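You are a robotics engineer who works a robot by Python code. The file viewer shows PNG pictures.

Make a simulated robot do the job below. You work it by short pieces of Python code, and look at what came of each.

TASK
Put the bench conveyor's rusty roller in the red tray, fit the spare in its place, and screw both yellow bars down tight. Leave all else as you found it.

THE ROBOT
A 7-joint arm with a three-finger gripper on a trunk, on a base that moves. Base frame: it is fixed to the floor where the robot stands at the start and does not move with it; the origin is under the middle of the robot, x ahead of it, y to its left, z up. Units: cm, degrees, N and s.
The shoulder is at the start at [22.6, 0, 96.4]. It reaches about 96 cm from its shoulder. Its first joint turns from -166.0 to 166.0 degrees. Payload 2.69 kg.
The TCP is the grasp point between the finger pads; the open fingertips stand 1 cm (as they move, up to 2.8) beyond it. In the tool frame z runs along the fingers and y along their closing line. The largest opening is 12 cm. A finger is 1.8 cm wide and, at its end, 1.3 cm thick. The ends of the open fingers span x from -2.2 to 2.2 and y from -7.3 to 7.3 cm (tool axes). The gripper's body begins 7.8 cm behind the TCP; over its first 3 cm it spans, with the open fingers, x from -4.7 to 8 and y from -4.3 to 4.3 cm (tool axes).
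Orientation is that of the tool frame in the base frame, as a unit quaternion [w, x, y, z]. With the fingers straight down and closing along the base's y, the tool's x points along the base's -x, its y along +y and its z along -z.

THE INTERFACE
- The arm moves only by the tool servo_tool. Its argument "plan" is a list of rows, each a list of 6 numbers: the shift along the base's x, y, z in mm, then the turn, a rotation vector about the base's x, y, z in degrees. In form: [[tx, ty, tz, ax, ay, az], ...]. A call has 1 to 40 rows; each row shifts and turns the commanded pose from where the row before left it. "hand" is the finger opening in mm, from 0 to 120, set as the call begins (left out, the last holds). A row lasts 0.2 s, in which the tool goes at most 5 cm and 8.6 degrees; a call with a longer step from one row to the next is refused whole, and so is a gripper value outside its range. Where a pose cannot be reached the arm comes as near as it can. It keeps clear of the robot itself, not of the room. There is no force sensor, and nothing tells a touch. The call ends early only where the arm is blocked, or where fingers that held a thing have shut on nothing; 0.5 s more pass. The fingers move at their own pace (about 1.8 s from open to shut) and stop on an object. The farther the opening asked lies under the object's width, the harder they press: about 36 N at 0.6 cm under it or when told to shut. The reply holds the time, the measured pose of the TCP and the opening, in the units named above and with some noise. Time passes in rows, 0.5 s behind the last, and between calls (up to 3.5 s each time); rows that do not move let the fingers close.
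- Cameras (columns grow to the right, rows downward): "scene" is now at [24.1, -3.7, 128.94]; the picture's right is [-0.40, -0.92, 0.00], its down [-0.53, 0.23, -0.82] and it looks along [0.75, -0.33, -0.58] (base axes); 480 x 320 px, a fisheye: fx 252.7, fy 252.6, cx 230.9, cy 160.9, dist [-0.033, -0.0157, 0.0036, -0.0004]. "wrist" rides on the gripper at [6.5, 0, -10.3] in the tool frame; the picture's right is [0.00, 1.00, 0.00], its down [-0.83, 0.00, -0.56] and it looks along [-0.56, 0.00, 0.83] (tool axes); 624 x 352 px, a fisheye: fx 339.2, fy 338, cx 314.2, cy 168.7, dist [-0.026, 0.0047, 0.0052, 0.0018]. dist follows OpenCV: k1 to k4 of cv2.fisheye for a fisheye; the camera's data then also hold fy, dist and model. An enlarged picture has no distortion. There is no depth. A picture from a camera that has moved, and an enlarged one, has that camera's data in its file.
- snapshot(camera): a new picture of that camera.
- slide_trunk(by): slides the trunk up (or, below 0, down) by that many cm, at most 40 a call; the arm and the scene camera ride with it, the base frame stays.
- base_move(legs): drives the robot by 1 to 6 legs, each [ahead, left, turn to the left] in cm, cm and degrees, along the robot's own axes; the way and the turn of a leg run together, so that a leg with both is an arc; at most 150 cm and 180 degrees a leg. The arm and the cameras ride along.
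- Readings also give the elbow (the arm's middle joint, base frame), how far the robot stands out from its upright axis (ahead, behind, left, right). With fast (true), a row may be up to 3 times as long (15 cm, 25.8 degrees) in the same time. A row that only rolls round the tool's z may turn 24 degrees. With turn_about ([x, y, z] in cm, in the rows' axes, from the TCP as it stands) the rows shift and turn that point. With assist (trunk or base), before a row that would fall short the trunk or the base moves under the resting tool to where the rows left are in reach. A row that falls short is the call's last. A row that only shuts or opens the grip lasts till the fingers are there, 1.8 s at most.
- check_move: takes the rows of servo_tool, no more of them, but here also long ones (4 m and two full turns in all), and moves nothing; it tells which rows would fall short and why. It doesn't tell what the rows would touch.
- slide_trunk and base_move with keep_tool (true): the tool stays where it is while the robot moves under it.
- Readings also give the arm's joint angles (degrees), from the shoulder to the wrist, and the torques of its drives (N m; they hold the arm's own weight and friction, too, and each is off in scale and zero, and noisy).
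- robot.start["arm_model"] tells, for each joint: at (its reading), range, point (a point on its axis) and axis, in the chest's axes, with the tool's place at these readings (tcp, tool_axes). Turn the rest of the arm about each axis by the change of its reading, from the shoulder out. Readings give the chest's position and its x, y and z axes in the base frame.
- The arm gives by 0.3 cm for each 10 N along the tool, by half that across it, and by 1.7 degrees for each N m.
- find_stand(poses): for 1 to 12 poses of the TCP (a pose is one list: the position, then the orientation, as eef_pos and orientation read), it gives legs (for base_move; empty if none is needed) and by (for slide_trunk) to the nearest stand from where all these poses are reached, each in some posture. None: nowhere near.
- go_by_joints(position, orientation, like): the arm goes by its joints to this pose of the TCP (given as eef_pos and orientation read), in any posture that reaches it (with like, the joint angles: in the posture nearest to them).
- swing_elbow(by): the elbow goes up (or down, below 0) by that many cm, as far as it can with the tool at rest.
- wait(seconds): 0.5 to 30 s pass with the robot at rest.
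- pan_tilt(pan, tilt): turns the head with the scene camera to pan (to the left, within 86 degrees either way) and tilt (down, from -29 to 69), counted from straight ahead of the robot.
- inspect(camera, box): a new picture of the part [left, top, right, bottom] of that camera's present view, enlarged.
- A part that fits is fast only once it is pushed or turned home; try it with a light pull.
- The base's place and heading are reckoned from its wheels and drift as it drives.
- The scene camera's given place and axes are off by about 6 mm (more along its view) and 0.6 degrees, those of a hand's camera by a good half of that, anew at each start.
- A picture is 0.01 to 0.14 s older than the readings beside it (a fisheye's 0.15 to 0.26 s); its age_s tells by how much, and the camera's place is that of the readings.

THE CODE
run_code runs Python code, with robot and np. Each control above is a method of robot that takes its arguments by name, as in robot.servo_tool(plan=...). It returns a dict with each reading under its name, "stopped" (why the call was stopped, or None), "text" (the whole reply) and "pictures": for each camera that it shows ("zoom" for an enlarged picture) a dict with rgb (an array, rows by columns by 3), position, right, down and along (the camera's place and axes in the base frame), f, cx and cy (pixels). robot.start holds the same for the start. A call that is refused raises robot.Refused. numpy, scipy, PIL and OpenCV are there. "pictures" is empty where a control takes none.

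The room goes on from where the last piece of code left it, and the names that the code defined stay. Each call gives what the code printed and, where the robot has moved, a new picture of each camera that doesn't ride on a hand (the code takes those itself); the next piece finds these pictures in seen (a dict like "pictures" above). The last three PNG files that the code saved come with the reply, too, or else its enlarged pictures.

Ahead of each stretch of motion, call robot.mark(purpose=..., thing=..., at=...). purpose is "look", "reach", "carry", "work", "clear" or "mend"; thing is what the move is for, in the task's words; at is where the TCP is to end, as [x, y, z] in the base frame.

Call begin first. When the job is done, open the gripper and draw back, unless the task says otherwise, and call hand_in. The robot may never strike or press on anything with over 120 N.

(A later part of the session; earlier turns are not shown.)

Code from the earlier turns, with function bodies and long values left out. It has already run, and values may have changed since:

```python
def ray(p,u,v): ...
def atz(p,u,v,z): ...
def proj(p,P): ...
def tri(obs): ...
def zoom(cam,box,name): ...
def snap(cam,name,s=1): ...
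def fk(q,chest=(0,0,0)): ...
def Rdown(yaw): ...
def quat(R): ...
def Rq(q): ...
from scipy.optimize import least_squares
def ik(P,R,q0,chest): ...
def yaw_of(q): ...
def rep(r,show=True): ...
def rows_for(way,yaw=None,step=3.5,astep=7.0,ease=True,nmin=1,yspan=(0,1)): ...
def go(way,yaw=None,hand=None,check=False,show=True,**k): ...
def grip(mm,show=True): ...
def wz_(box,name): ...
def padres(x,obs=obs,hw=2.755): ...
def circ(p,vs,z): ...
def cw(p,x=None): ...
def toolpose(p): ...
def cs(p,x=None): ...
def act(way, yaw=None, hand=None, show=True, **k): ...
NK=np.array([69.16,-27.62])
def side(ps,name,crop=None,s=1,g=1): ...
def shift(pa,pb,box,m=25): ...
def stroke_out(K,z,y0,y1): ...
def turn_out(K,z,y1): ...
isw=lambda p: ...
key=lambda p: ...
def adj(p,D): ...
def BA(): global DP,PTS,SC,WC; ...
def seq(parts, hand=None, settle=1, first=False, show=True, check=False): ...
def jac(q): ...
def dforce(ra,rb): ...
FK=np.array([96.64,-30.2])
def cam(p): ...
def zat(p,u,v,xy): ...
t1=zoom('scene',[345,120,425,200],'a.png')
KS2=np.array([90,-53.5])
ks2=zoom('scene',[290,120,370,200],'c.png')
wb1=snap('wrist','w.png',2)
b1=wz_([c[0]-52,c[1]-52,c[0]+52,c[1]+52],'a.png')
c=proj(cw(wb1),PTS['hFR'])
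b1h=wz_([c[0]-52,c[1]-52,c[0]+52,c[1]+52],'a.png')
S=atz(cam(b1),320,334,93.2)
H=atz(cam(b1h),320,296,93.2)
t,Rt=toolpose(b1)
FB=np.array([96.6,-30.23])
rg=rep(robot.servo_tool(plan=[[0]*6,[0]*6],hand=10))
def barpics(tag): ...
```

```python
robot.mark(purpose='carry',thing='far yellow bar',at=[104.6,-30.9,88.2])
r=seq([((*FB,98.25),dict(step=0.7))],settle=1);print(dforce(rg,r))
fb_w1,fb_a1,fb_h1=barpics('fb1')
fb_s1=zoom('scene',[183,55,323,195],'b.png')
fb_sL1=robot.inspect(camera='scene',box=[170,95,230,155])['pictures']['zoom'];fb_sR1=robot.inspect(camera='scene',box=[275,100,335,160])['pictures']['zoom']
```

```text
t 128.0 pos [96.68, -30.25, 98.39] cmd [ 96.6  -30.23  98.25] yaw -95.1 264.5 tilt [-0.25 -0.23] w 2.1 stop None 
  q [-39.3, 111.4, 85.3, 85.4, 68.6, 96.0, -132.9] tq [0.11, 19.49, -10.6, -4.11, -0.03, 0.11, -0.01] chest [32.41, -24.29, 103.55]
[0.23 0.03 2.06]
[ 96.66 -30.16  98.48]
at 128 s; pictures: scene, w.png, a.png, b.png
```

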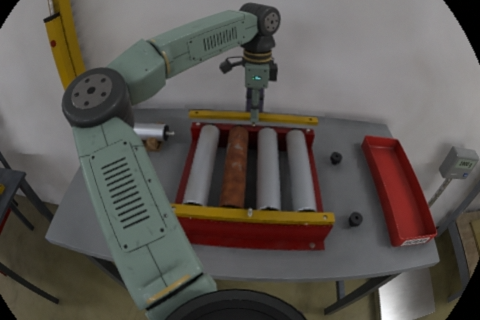

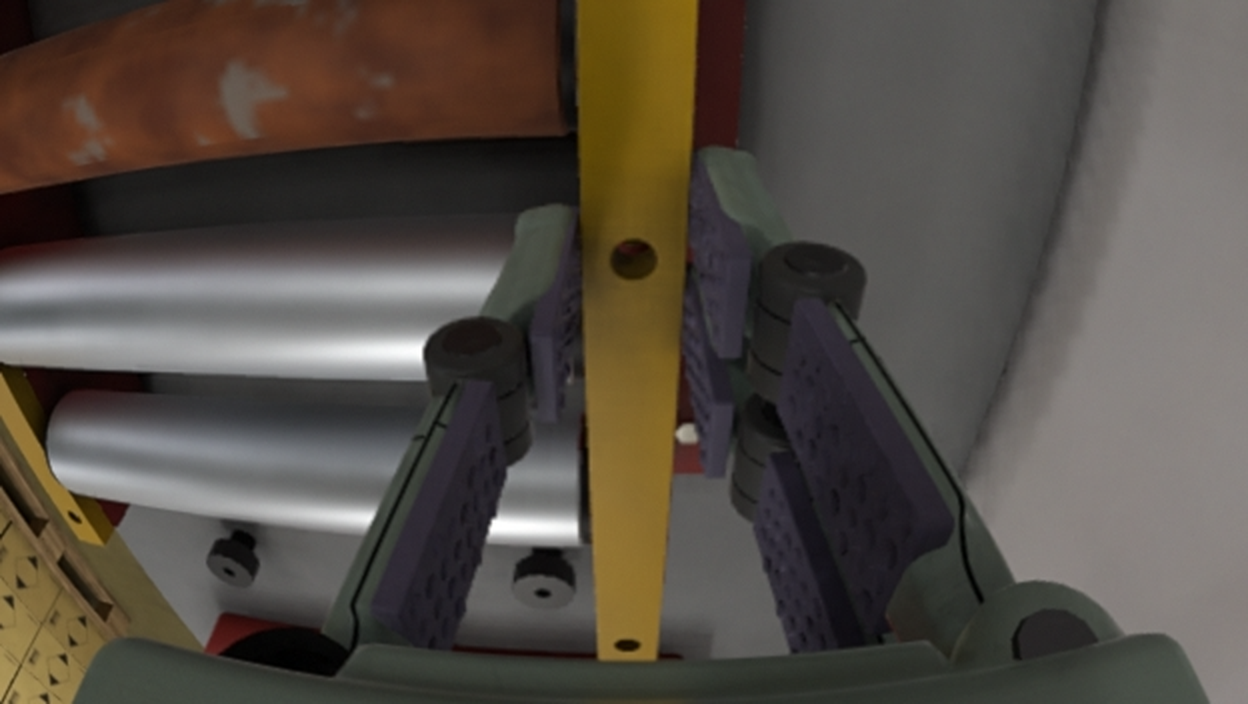

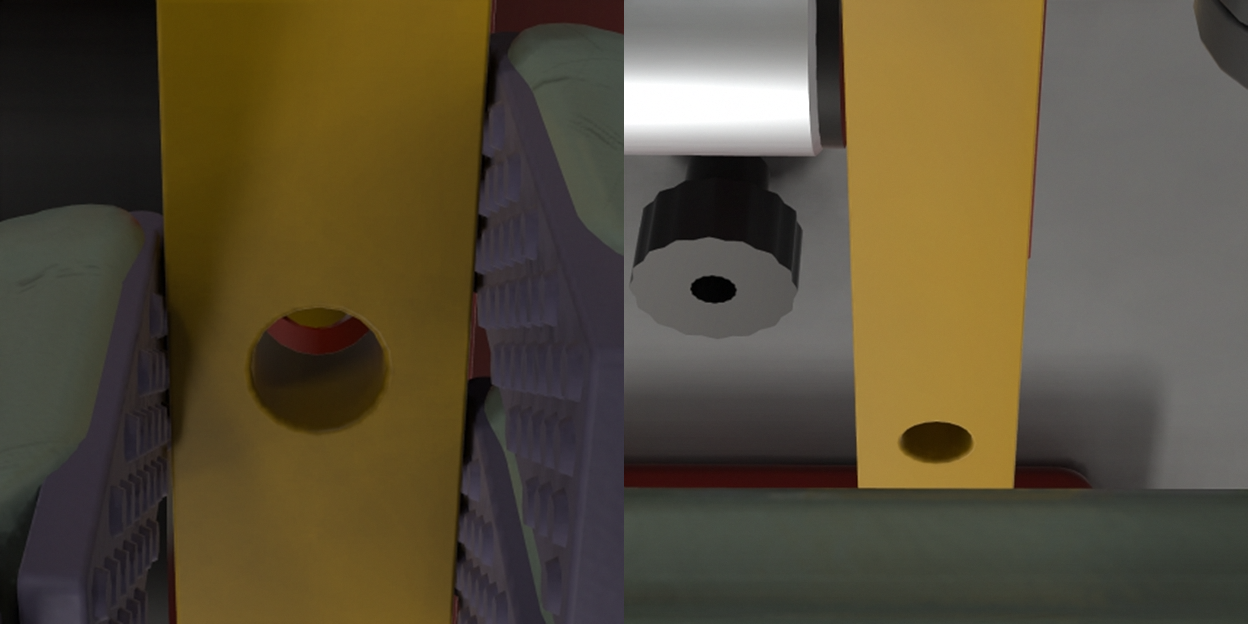

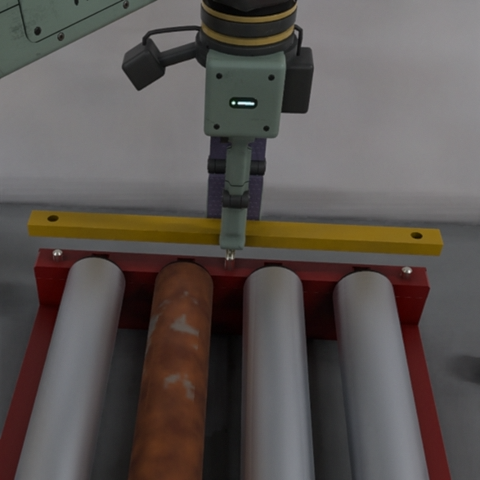

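```python
BS2=np.array([104.6,-30.9])
ra=seq([([(100.5,-30.55,98.6),(104.2,-30.87,95.5),(*BS2,89.2)],dict(step=2.6))],settle=0)
r=seq([((*BS2,88.03),dict(step=0.45,ease=False))]);print(dforce(ra,r))
fb_w2,fb_a2,fb_h2=barpics('')
print(shift(fb_a1,fb_a2,(240,360,400,445)),shift(fb_h1,fb_h2,(265,410,360,475)))
```

```text
t 130.3 pos [104.61, -30.93, 89.25] cmd [104.6 -30.9  89.2] yaw -95.0 264.5 tilt [-0.25 -0.23] w 2.1 stop None 
  q [-28.5, 103.2, 94.3, 68.7, 75.9, 90.9, -124.6] tq [-0.11, 24.09, -10.24, -2.88, -0.02, 0.1, -0.07] chest [32.42, -24.3, 103.55]
t 131.2 pos [104.64, -30.93, 88.07] cmd [104.6  -30.9   88.03] yaw -95.1 264.5 tilt [-0.25 -0.23] w 2.1 stop None 
  q [-28.7, 102.4, 94.9, 69.4, 76.4, 89.9, -124.9] tq [0.19, 22.69, -9.72, -2.84, 0.04, 0.12, 0.01] chest [32.41, -24.29, 103.55]
[ 0.11 -0.13 -2.34]
[104.56 -30.92  88.25]
[ 0.42 -0.32  0.99] [ 0.12 -0.06  1.  ]
at 131 s; pictures: scene, w.png, b.png, a.png
```

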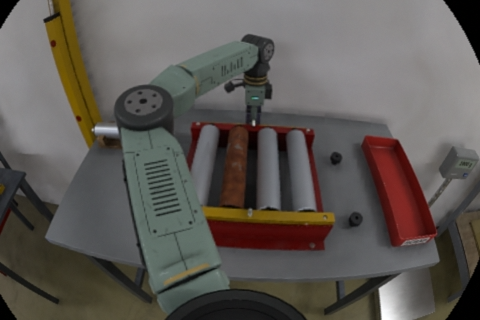

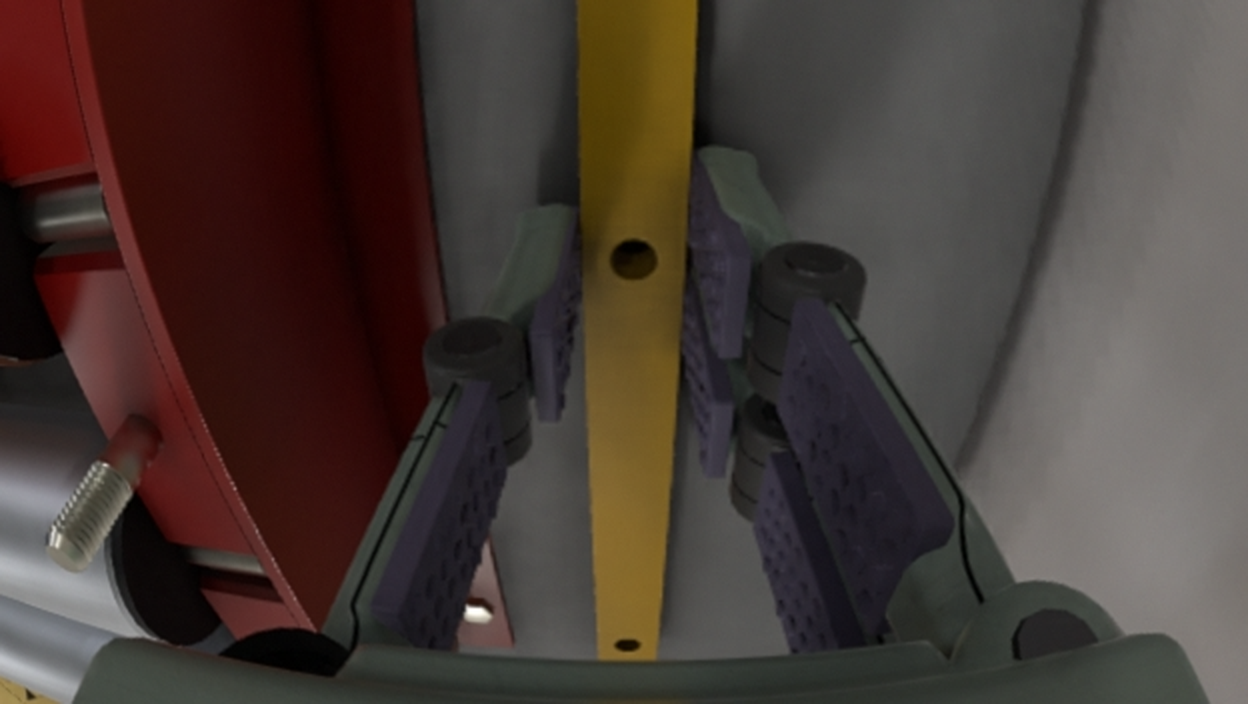

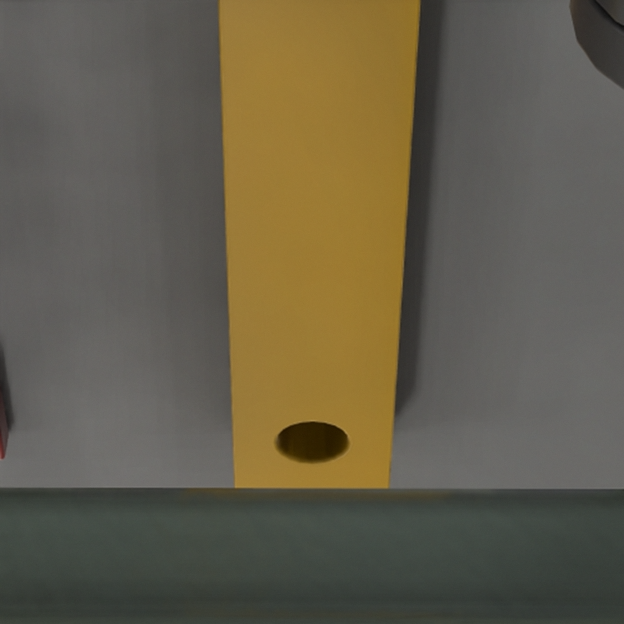

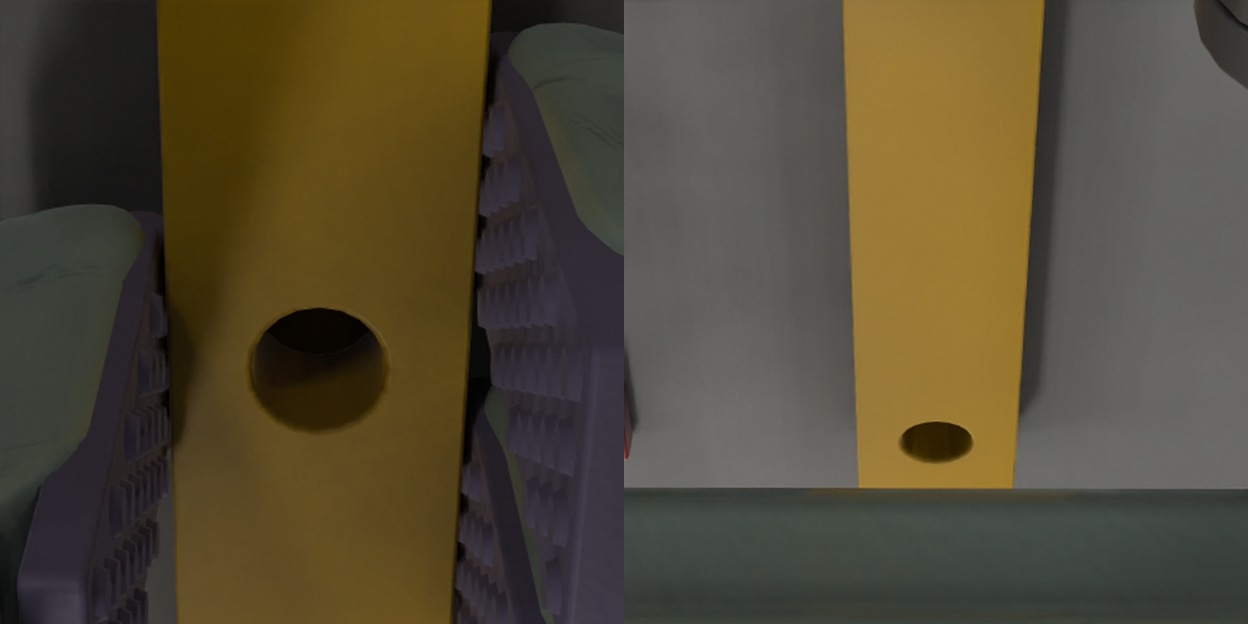

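```python
sl0=wz_([0,55,104,159],'c.png')
robot.mark(purpose='clear',thing='far yellow bar',at=[104.6,-30.9,97])
r=seq([((*BS2,96),dict(step=3,ease=False))],hand=34,first=True,settle=0)
robot.mark(purpose='reach',thing='near yellow bar',at=[69.16,-27.62,95.0])
r=seq([([(102.5,-30.7,101),(86,-29,103),(72,-27.8,101.5),(*NK,98.6)],dict(yaw=85.0,astep=8.5,ease=False,yspan=(0.05,1)))],settle=2)
wb2=snap('wrist','w.png',2);c=proj(cw(wb2),(*NK,93.2));print(c)
b2=wz_([c[0]-52,c[1]-52,c[0]+52,c[1]+52],'a.png')
c=proj(cw(wb2),PTS['hNL']);b2h=wz_([c[0]-52,c[1]-52,c[0]+52,c[1]+52],'a.png')
side([b2,b2h],'a.png');print(toolpose(b2)[0])
```

```text
t 132.9 pos [104.7, -30.87, 96.03] cmd [104.6 -30.9  96. ] yaw -95.1 264.5 tilt [-0.25 -0.23] w 3.42 stop None 
  q [-27.2, 108.1, 91.6, 64.2, 72.7, 96.4, -122.5] tq [0.34, 22.21, -8.85, -3.2, 0.08, 0.07, -0.01] chest [32.41, -24.29, 103.54]
t 138.2 pos [69.15, -27.65, 98.71] cmd [ 69.16 -27.62  98.6 ] yaw 85.1 85.0 tilt [0.01 0.16] w 3.42 stop None 
  q [-66.2, 104.5, 57.6, 137.0, 56.2, 100.0, 17.1] tq [0.33, 10.58, -7.42, -5.07, 0.02, 0.11, -0.01] chest [32.33, -24.23, 103.38]
[319.69  96.78]
[ 69.29 -27.68  98.87]
at 138 s; pictures: scene, c.png, w.png, a.png
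```

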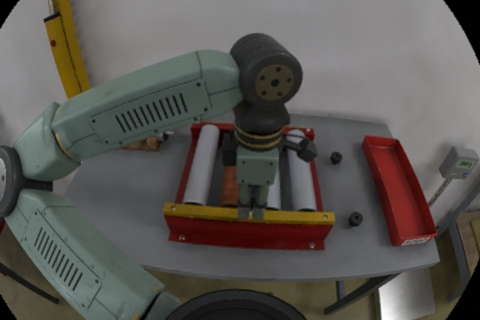

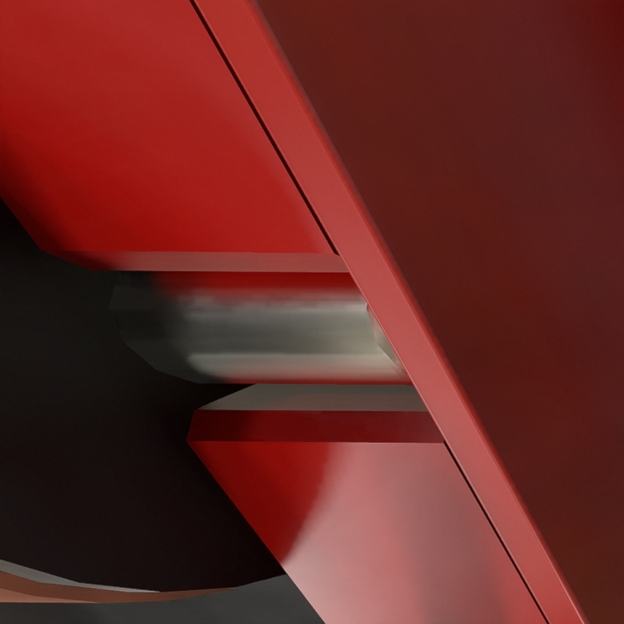

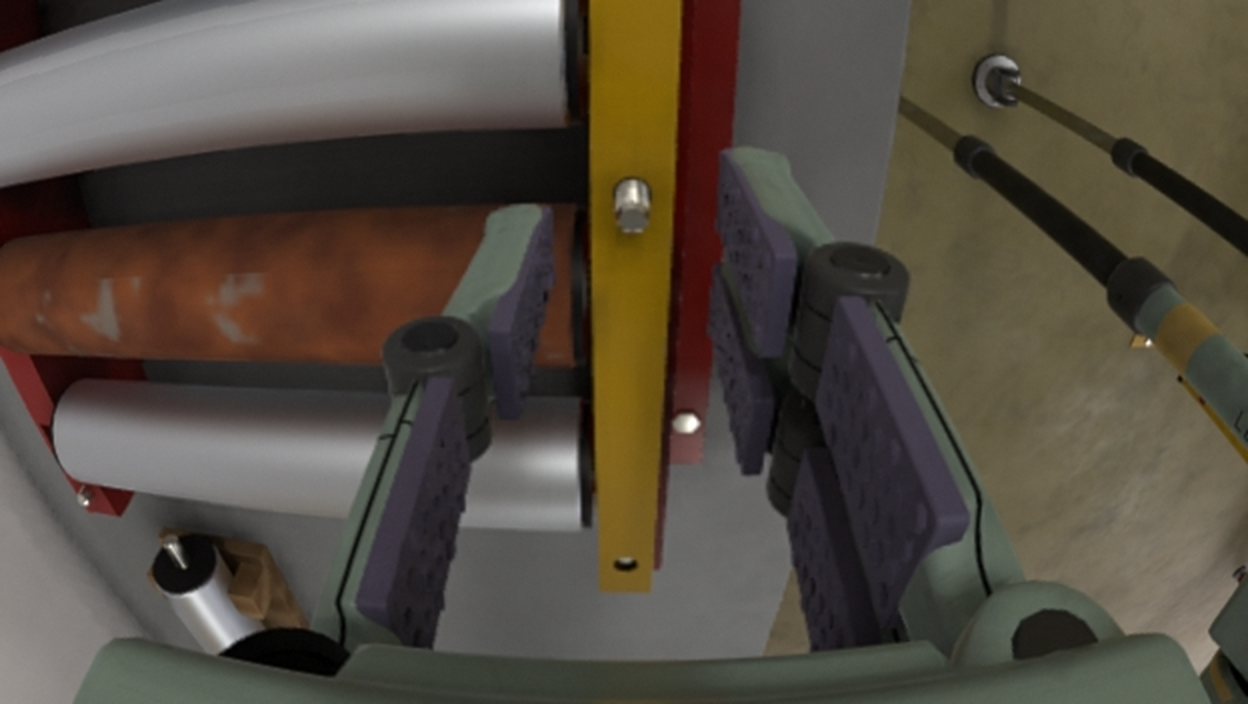

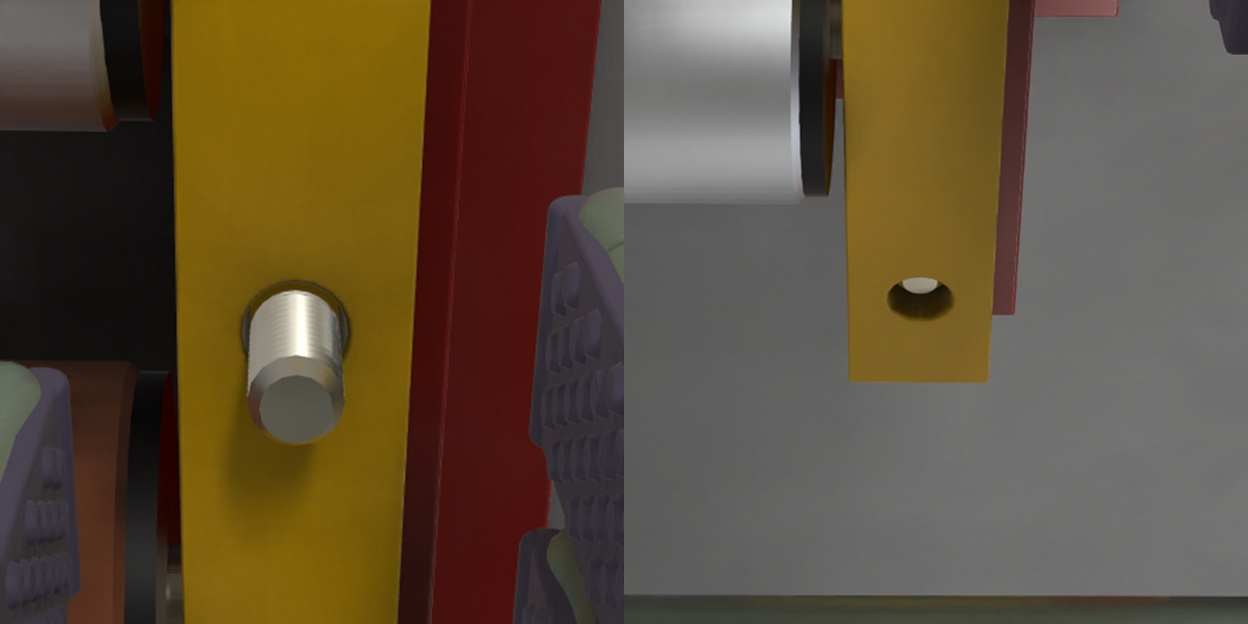

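```python
t,Rt=toolpose(b2);zz=93.2+(t[2]-98.77)
S=atz(cam(b2),296,333,zz);H=atz(cam(b2h),296,299,zz);print(S,H,np.linalg.norm(S-H),np.degrees(np.arctan2(-(H-S)[0],(H-S)[1])))
print(S-t,np.degrees(np.arctan2(-Rt[1,0],-Rt[0,0])))
b2s=wz_([50,235,164,349],'c.png')
NB=np.array([69.18,-27.6])
r=seq([((*NB,95.0),dict(yaw=84.6,step=1.5))],settle=0)
rg=rep(robot.servo_tool(plan=[[0]*6,[0]*6],hand=10));print(dforce(r,rg))
nb_w0,nb_a0,nb_h0=barpics('')
```

```text
[ 69.32 -27.66  93.3 ] [ 70.64 -12.59  93.3 ] 15.128492116671776 -4.995548864453242
[ 0.02  0.02 -5.57] 85.3677636172367
t 139.1 pos [69.25, -27.57, 95.12] cmd [ 69.18 -27.6   95.  ] yaw 84.6 84.6 tilt [-0.24  0.09] w 3.42 stop None 
  q [-66.5, 101.9, 62.7, 140.3, 61.2, 97.5, 17.0] tq [-0.29, 11.44, -7.49, -4.26, -0.02, -0.01, -0.06] chest [32.34, -24.23, 103.38]
t 140.2 pos [69.24, -27.57, 95.12] cmd [ 69.18 -27.6   95.  ] yaw 84.6 84.6 tilt [-0.08  0.08] w 2.12 stop None 
  q [-66.5, 101.9, 62.7, 140.3, 61.2, 97.5, 17.0] tq [0.12, 11.38, -7.53, -4.58, -0.03, 0.02, -0.03] chest [32.33, -24.23, 103.38]
[ 0.02 -0.09  0.58]
[ 69.24 -27.55  95.19]
at 140 s; pictures: scene, w.png, b.png, a.png
```

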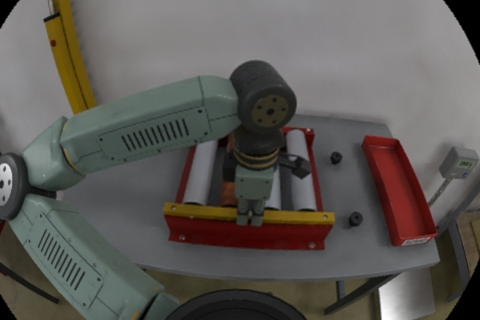

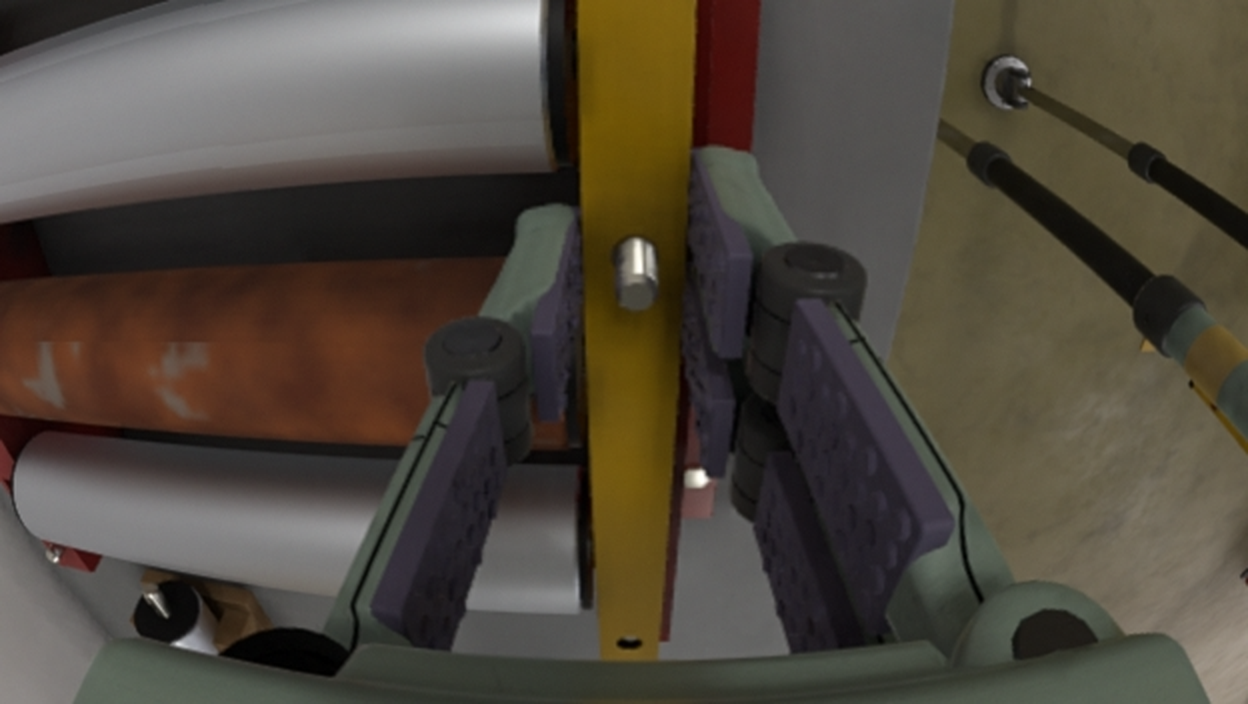

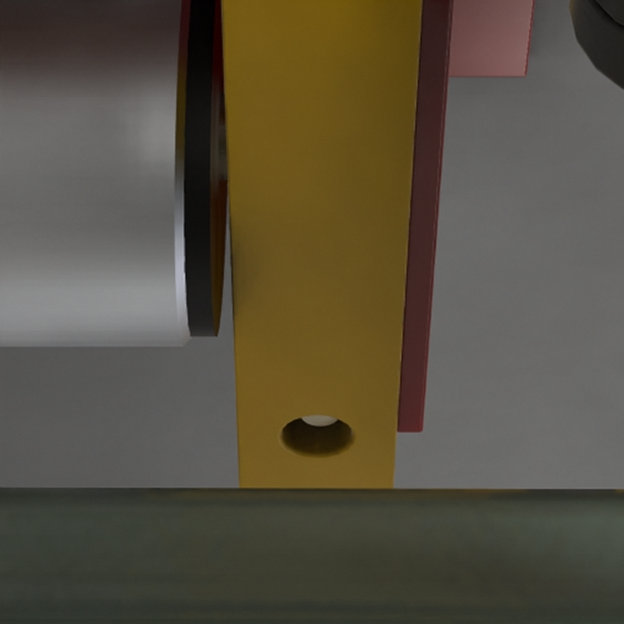

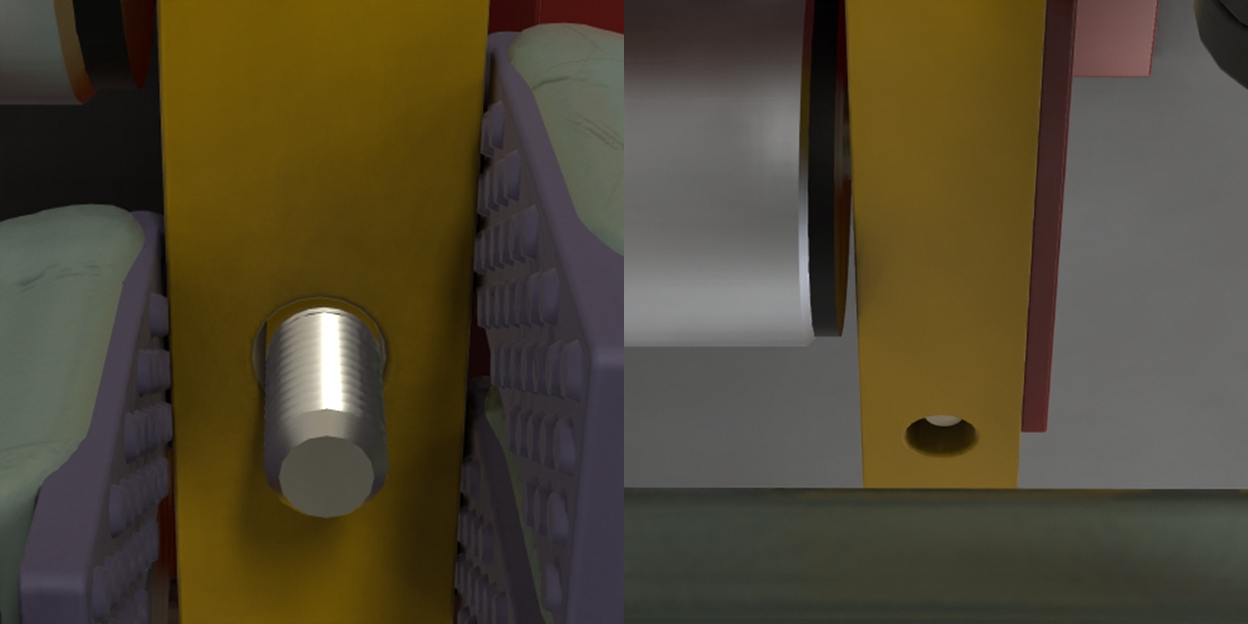

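```python
def zs(box): return robot.inspect(camera='scene',box=box)['pictures']['zoom']
BOXNL=[145,172,205,232];BOXNR=[295,182,355,242]
nb_sL0=zs(BOXNL);nb_sR0=zs(BOXNR)
BS1=np.array([80,-58.7])
robot.mark(purpose='carry',thing='near yellow bar',at=[80,-58.7,88.2])
r=seq([((*NB,98.3),dict(step=0.7))],settle=1);print(dforce(rg,r))
nb_w1,nb_a1,nb_h1=barpics('');nb_sL1=zs(BOXNL);nb_sR1=zs(BOXNR)
sh=shift(nb_h0,nb_h1,(270,430,365,470));print(sh)
if abs(sh[1])<5 and r['eef_pos'][2]>98.1:
    ra=seq([([(70,-30,100.5),(76,-46,101),(79.8,-58,99),(*BS1,93.5)],dict(yaw=-5.4,yspan=(0.05,0.8),astep=7,step=3))],settle=1)
snap('wrist','w.png',2);snap('scene','s.png',2);side([nb_sL1,nb_sR1],'c.png')
```

```text
t 141.7 pos [69.22, -27.55, 98.4] cmd [ 69.18 -27.6   98.3 ] yaw 84.6 84.6 tilt [-0.08  0.08] w 2.12 stop None 
  q [-66.2, 104.0, 58.1, 137.2, 56.6, 100.0, 17.6] tq [0.3, 11.74, -7.51, -5.65, -0.1, 0.13, 0.02] chest [32.33, -24.23, 103.38]
[-0.06  0.35  2.25]
[ 69.12 -27.67  98.5 ]
[-0.24  0.01  1.  ]
t 146.7 pos [80.15, -58.58, 93.53] cmd [ 80.  -58.7  93.5] yaw -5.2 -5.400000000000006 tilt [-0.01 -0.23] w 2.12 stop None 
  q [-7.7, 102.0, 80.3, 97.5, 76.7, 97.7, 93.6] tq [-0.06, 18.79, -11.38, -2.51, -0.1, 0.12, -0.01] chest [32.39, -24.39, 103.47]
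at 147 s; pictures: scene, w.png, s.png, c.png
```

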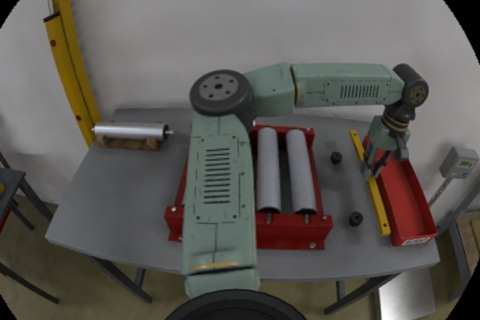

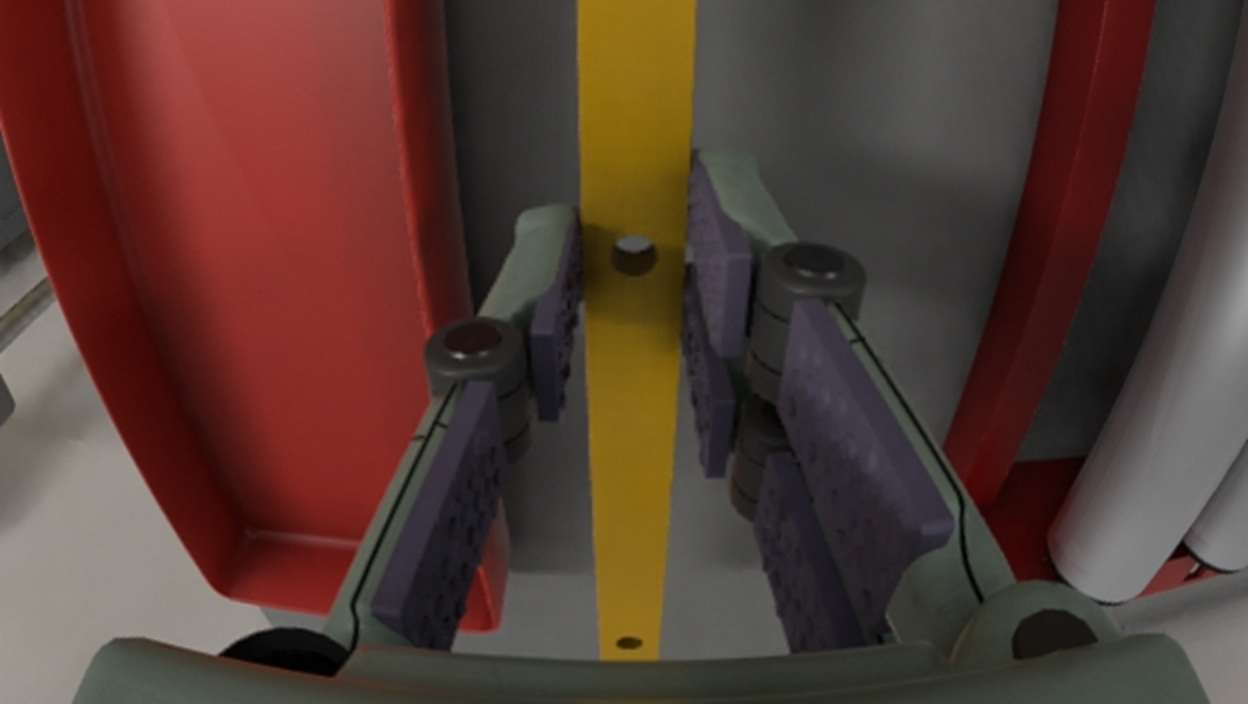

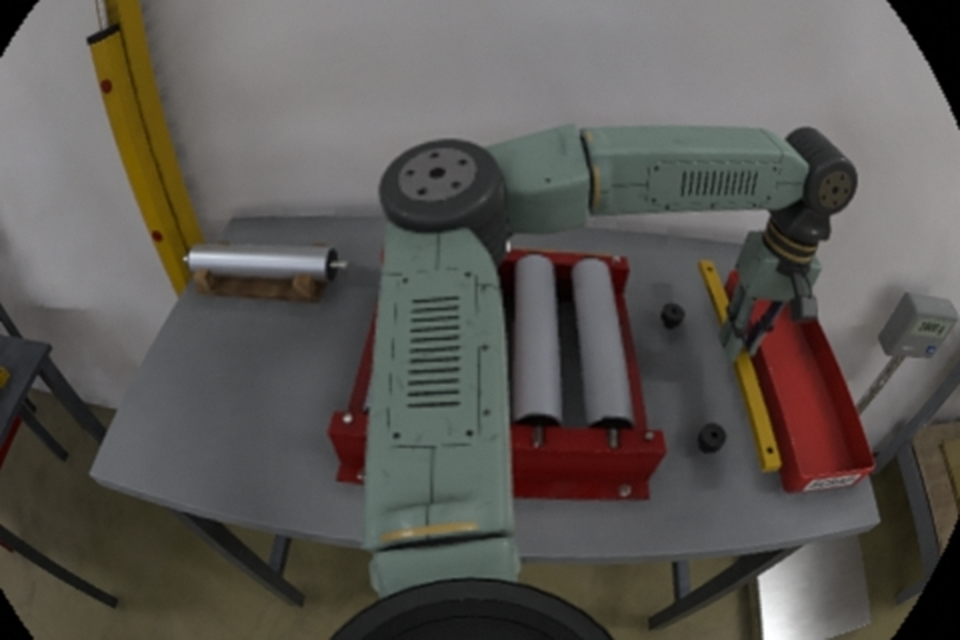

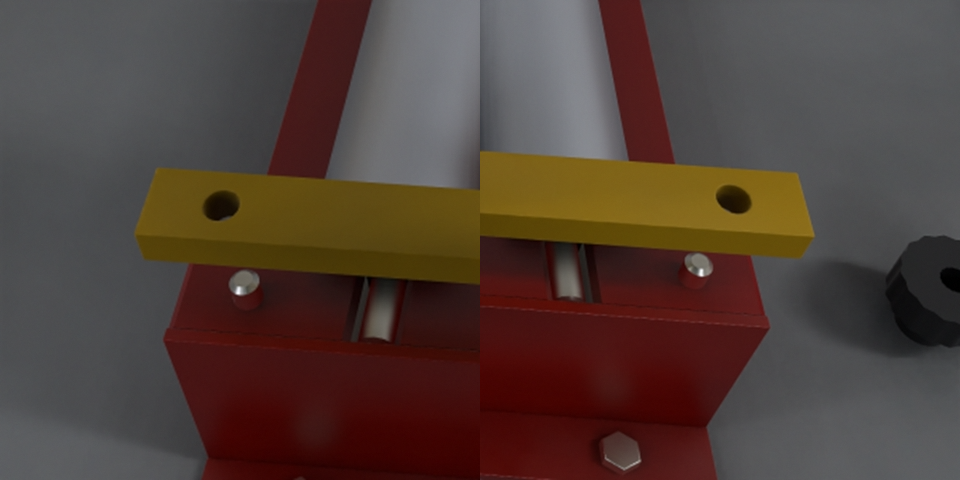

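```python
wt=snap('wrist','w.png',2)
print('tray foot',atz(cam(wt),223,0,85.2),atz(cam(wt),236,155,85.2),atz(cam(wt),255,272,85.2))
print('rim corners',tri([(cam(wt),249.5,315.5),(cam(t1),100,143)]),tri([(cam(wt),110,298),(cam(t1),279,151)]))
for uv in [(193,0),(213,170),(0,62),(60,222)]: print(atz(cam(wt),*uv,89.6))
ra=seq([((*BS1,89.2),dict(step=2.2))],settle=0)
r=seq([((*BS1,88.08),dict(step=0.45,ease=False))]);print(dforce(ra,r))
nb_w2,nb_a2,nb_h2=barpics('')
print(shift(nb_a1,nb_a2,(240,350,400,435)),shift(nb_h1,nb_h2,(265,405,365,475)))
```

```text
tray foot [ 74.82 -63.53  85.2 ] [ 84.89 -64.51  85.2 ] [ 97.16 -65.58  85.2 ]
rim corners (array([ 96.94, -65.43,  90.06]), [0.06, 0.06]) (array([ 96.32, -79.05,  89.75]), [0.04, 0.04])
[ 74.3  -63.64  89.6 ]
[ 83.08 -64.53  89.6 ]
[ 74.19 -77.47  89.6 ]
[ 86.87 -78.91  89.6 ]
t 147.5 pos [80.09, -58.63, 89.29] cmd [ 80.  -58.7  89.2] yaw -5.2 -5.400000000000006 tilt [ 0.1  -0.23] w 2.12 stop None 
  q [-8.3, 99.0, 83.7, 99.8, 80.1, 94.4, 92.9] tq [-0.26, 18.25, -11.44, -1.86, 0.07, -0.06, -0.08] chest [32.39, -24.39, 103.47]
t 148.3 pos [80.08, -58.61, 88.14] cmd [ 80.   -58.7   88.08] yaw -5.2 -5.400000000000006 tilt [ 0.1  -0.23] w 2.12 stop None 
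  q [-8.3, 98.3, 84.6, 100.2, 80.9, 93.6, 92.8] tq [-0.07, 18.69, -11.37, -1.75, 0.04, -0.02, -0.07] chest [32.4, -24.39, 103.47]
[-0.19  0.15  0.5 ]
[ 80.13 -58.76  88.24]
[-2.3   1.21  0.91] [-0.77 -0.19  0.99]
at 148 s; pictures: scene, w.png, b.png, a.png
```

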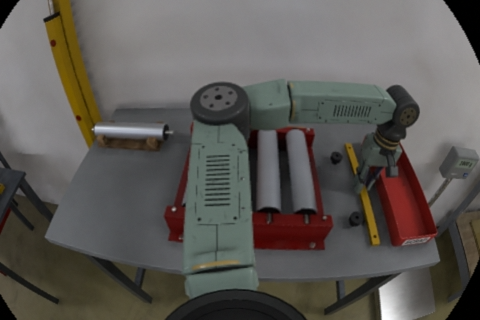

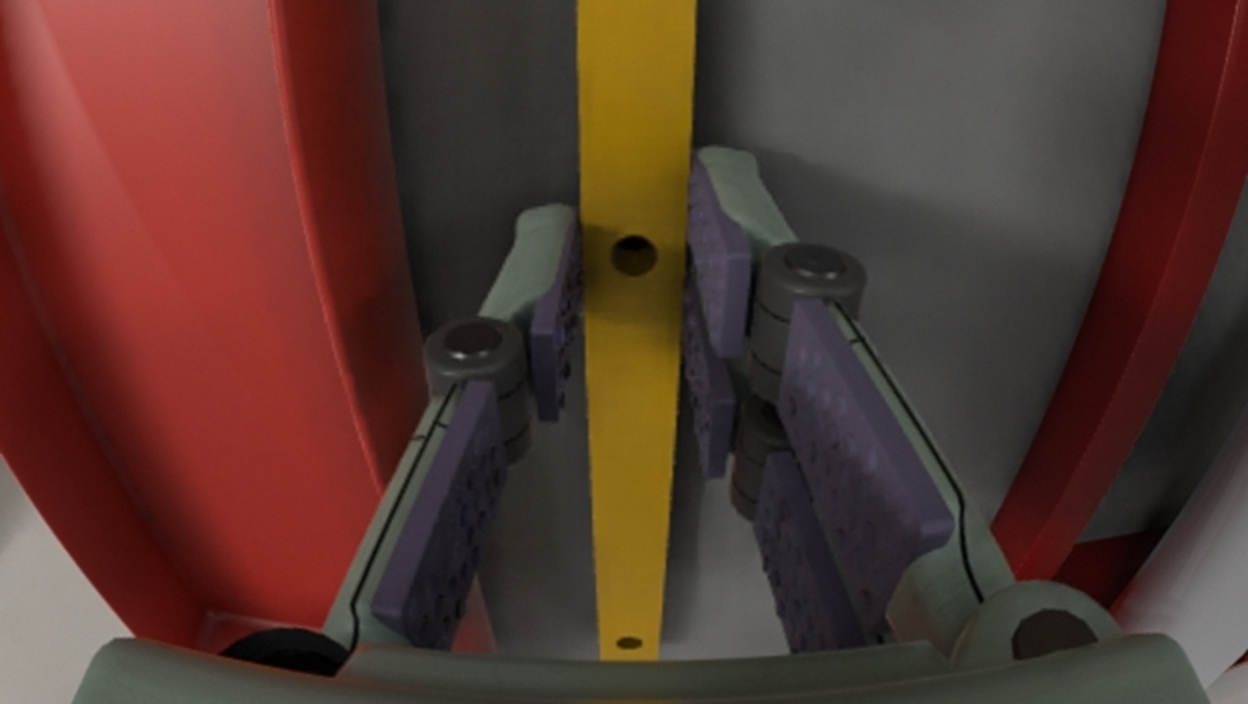

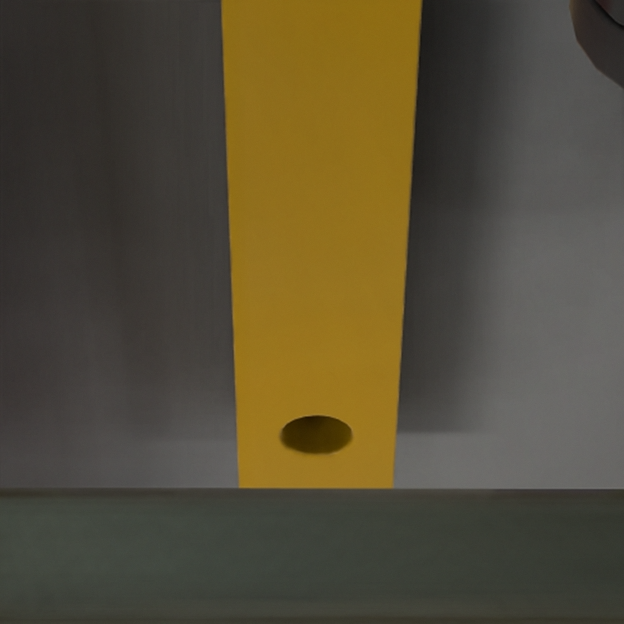

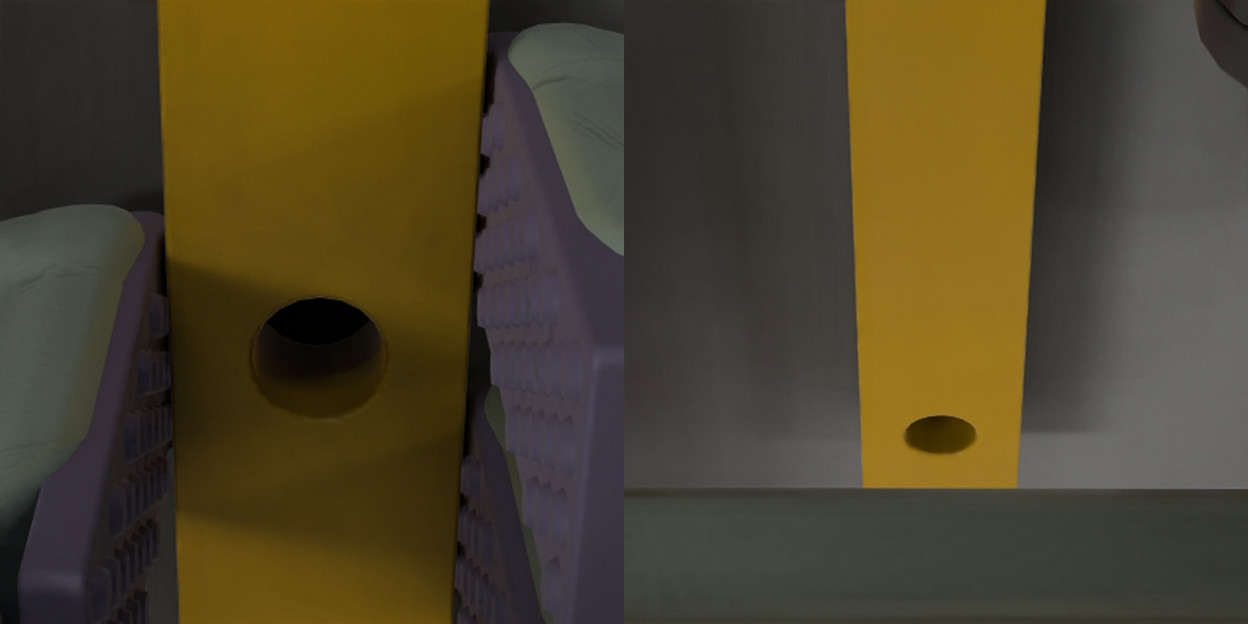

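```python
ra=r;r=seq([((*BS1,87.92),{})],settle=0);print(dforce(ra,r))
robot.mark(purpose='clear',thing='near yellow bar',at=[80,-58.7,95])
r=seq([((*BS1,94),dict(step=3,ease=False))],hand=34,first=True,settle=0)
RC=np.array([83.24,-25.18])
robot.mark(purpose='reach',thing='rusty roller',at=[83.24,-25.18,92.0])
r=seq([([(80.3,-56,99),(82,-40,101.5),(*RC,98.5)],dict(yaw=-5.3))],hand=61,settle=2)
wr1=snap('wrist','w.png',2);print(toolpose(wr1)[0])
rr1=wz_([262,190,366,294],'a.png')
rs1=zoom('scene',[195,170,275,250],'b.png')
```

```text
t 148.7 pos [80.08, -58.6, 88.14] cmd [ 80.   -58.7   87.92] yaw -5.2 -5.400000000000006 tilt [ 0.1  -0.23] w 2.12 stop None 
  q [-8.3, 98.3, 84.6, 100.1, 81.0, 93.6, 92.8] tq [0.6, 16.6, -9.59, -1.82, -0.06, 0.01, 0.05] chest [32.38, -24.38, 103.48]
[-0.45 -0.29 -5.24]
t 150.5 pos [80.09, -58.59, 94.3] cmd [ 80.  -58.7  94. ] yaw -5.2 -5.400000000000006 tilt [ 0.1  -0.23] w 3.39 stop None 
  q [-7.7, 102.7, 79.9, 97.1, 76.1, 98.0, 93.8] tq [0.31, 17.29, -10.21, -2.62, 0.03, 0.04, -0.01] chest [32.39, -24.38, 103.47]
t 153.9 pos [83.24, -25.12, 98.55] cmd [ 83.24 -25.18  98.5 ] yaw -5.3 -5.3 tilt [ 0.1  -0.23] w 6.07 stop None 
  q [-59.1, 104.7, 70.0, 114.3, 67.9, 101.2, 125.3] tq [0.28, 14.8, -9.31, -3.88, -0.01, 0.19, -0.07] chest [32.38, -24.39, 103.52]
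[ 83.22 -25.18  98.66]
at 154 s; pictures: scene, w.png, a.png, b.png
```

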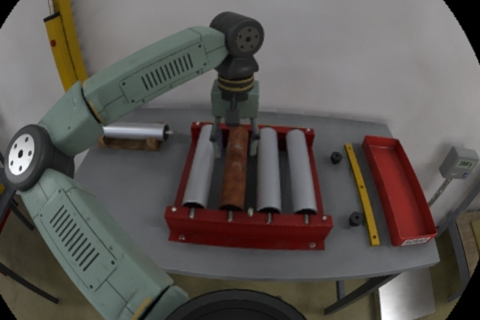

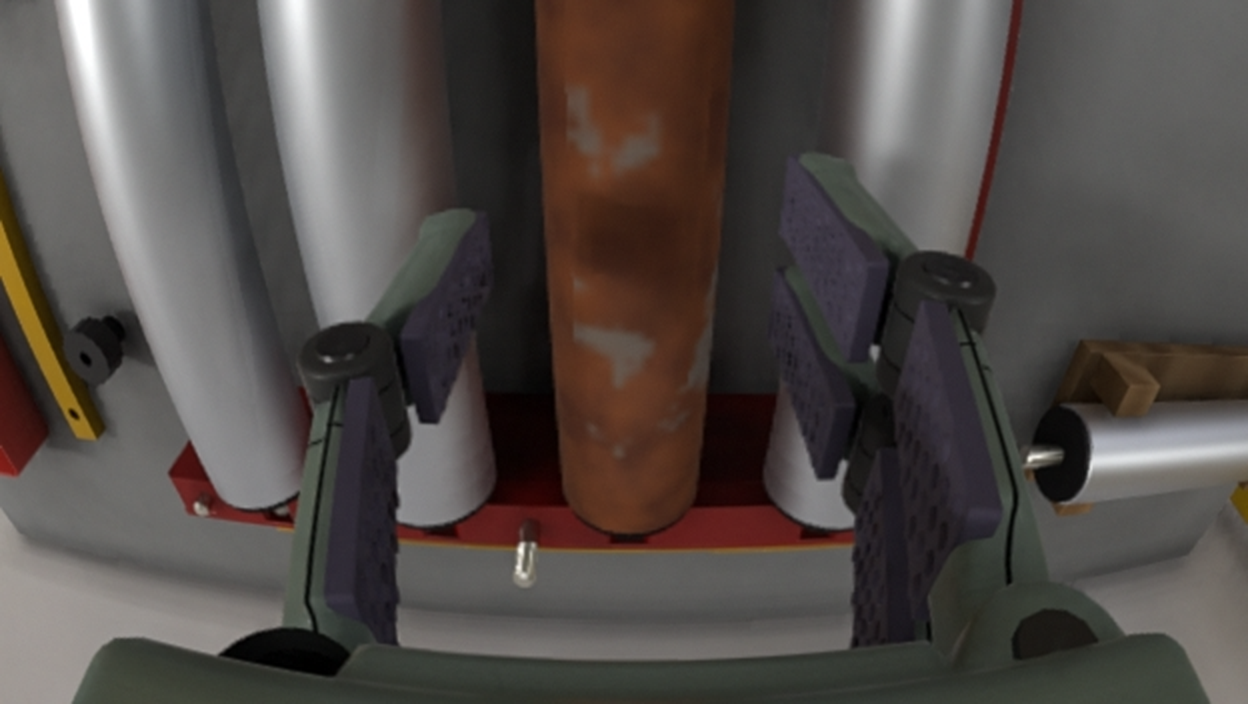

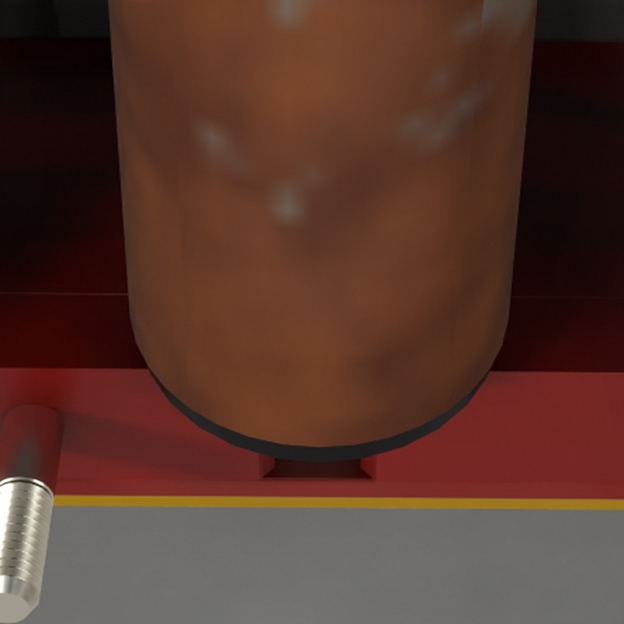

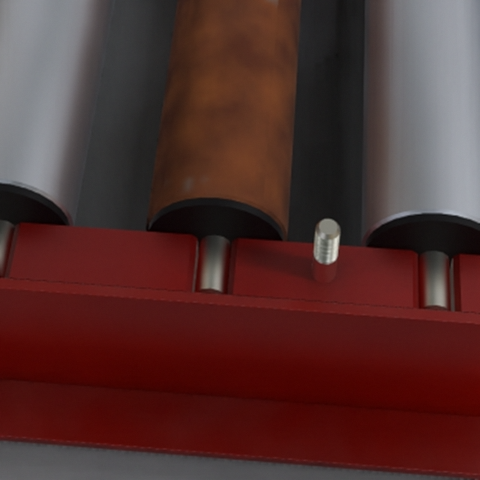

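```python
rr0=wz_([250,0,384,134],'a.png')
def edge(p,u,v,m=12,vert=False,h=3):
    im=p['rgb'].astype(float)
    if vert: im=im.transpose(1,0,2);u,v=v,u
    u=int(round(u));v=int(round(v));lo=max(u-m,0)
    row=im[max(v-h,0):v+h+1,lo:u+m+1].mean(0);g=np.linalg.norm(row[2:]-row[:-2],axis=1)
    i=int(np.argmax(g));d=0.5*(g[i-1]-g[i+1])/(g[i-1]-2*g[i]+g[i+1]) if 0<i<len(g)-1 else 0
    e=lo+1+i+d
    return (v,e) if vert else (e,v)
def sdist(p,u,v,C,yaw,pitch=0):
    o,d=ray(p,u,v);a=np.array([np.cos(np.radians(yaw)),np.sin(np.radians(yaw)),np.radians(pitch)]);n=np.cross(d,a);n/=np.linalg.norm(n)
    return (o-C)@n
E=[]
for x in (78,80,82,84,86):
    for sg in(-1,1):
        c=proj(cam(rr0),(x,-25.18-(x-83.24)*0.0866+sg*2.5,91.7));E.append((cam(rr0),*edge(rr0,*c,m=20)))
for uv in [(111,20),(118,150),(127,270),(535,20),(524,150),(513,270)]: E.append((cam(rr1),*edge(rr1,*uv,m=8)))
for uv in [(175,20),(162,110),(151,190),(299,20),(294,110),(290,190)]: E.append((cam(rs1),*edge(rs1,*uv,m=8,h=1)))
so=least_squares(lambda x:[abs(sdist(p,u,v,np.array([83.24,x[0],x[1]]),x[2]))-x[3] for p,u,v in E],[-25.18,91.4,-5,2.5],loss='soft_l1',f_scale=.03)
print(so.x,so.fun)
t,Rt=toolpose(wr1);print(t,np.degrees(np.arctan2(-Rt[1,0],-Rt[0,0])))
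print('far slot',atz(cam(rr1),260,478,92),atz(cam(rr1),376,479,92),'stud',atz(cam(rr1),33,422,92),'rail inner',atz(cam(rr1),100,368,92),atz(cam(rr1),560,372,92))
print('near slot',atz(cam(rs1),192,291,92),atz(cam(rs1),233,294,92),atz(cam(rs1),195,235,92),atz(cam(rs1),238,238,92),'next',atz(cam(rs1),437,308,92),atz(cam(rs1),212,292,92),'stud',atz(cam(rs1),324,272,92))
```

```text
code49:7: RuntimeWarning: Mean of empty slice.
  row=im[max(v-h,0):v+h+1,lo:u+m+1].mean(0);g=np.linalg.norm(row[2:]-row[:-2],axis=1)
numpy/_core/_methods.py:136: RuntimeWarning: invalid value encountered in divide
  ret = um.true_divide(
[-25.2   92.07  -5.14   2.41] [-0.01 -0.16  0.01 -0.04  0.01 -0.04  0.01 -0.03  0.23 -0.02 -0.01 -0.01
 -0.02  0.    0.01  0.02  0.12  0.13  0.12 -0.01  0.   -0.  ]
[ 83.22 -25.18  98.66] -4.994380469818613
far slot [ 98.21 -27.31  92.  ] [ 98.35 -25.71  92.  ] stud [ 96.83 -30.25  92.  ] rail inner [ 95.83 -29.2   92.  ] [ 96.36 -23.15  92.  ]
near slot [ 68.47 -23.19  92.  ] [ 68.35 -24.57  92.  ] [ 70.67 -23.28  92.  ] [ 70.54 -24.77  92.  ] next [ 67.78 -31.37  92.  ] [ 68.43 -23.87  92.  ] stud [ 69.17 -27.68  92.  ]
at 154 s; pictures: a.png
```

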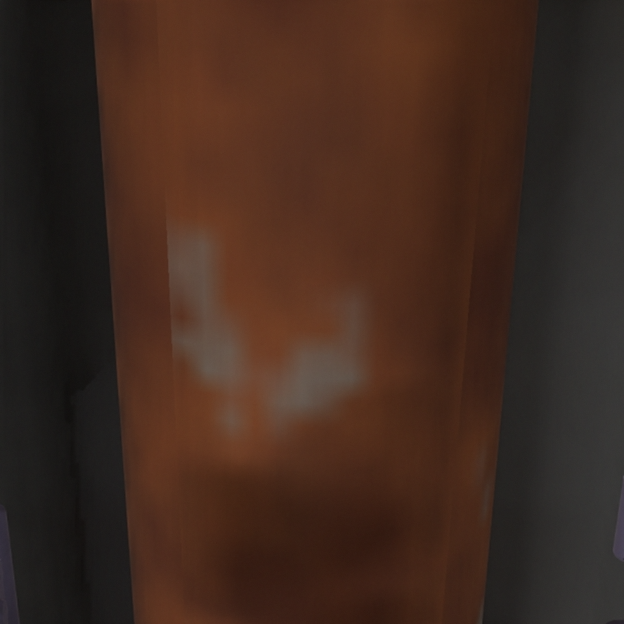

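```python
spw1=wz_([500,160,624,284],'c.png')
RC=np.array([83.28,-25.2])
r=seq([((*RC,92.4),dict(step=1.8))],hand=58,settle=0)
rg=rep(robot.servo_tool(plan=[[0]*6,[0]*6],hand=38));print(dforce(r,rg))
BXS=[195,170,275,250];BXF=[200,85,280,165];BXW=[252,215,376,339]
def rollpics():
    w=snap('wrist','w.png',2);a=wz_(BXW,'a.png');n=zs(BXS);f=zs(BXF);side([n,f],'b.png');print(toolpose(a)[0]);return w,a,n,f
ru0=rollpics()
```

```text
t 155.4 pos [83.32, -25.11, 92.52] cmd [ 83.28 -25.2   92.4 ] yaw -5.2 -5.3 tilt [ 0.1  -0.23] w 5.8 stop None 
  q [-59.6, 100.4, 76.0, 118.5, 74.0, 96.8, 124.2] tq [0.44, 14.1, -9.55, -2.56, 0.05, 0.01, -0.06] chest [32.38, -24.38, 103.52]
t 156.5 pos [83.32, -25.1, 92.52] cmd [ 83.28 -25.2   92.4 ] yaw -5.2 -5.3 tilt [ 0.1  -0.23] w 4.93 stop None 
  q [-59.6, 100.4, 76.0, 118.6, 74.1, 96.8, 124.1] tq [0.35, 14.91, -9.8, -2.75, -0.09, -0.07, -0.03] chest [32.39, -24.38, 103.52]
[-0.28 -0.21  1.65]
[ 83.37 -25.12  92.47]
at 157 s; pictures: scene, w.png, a.png, b.png
```

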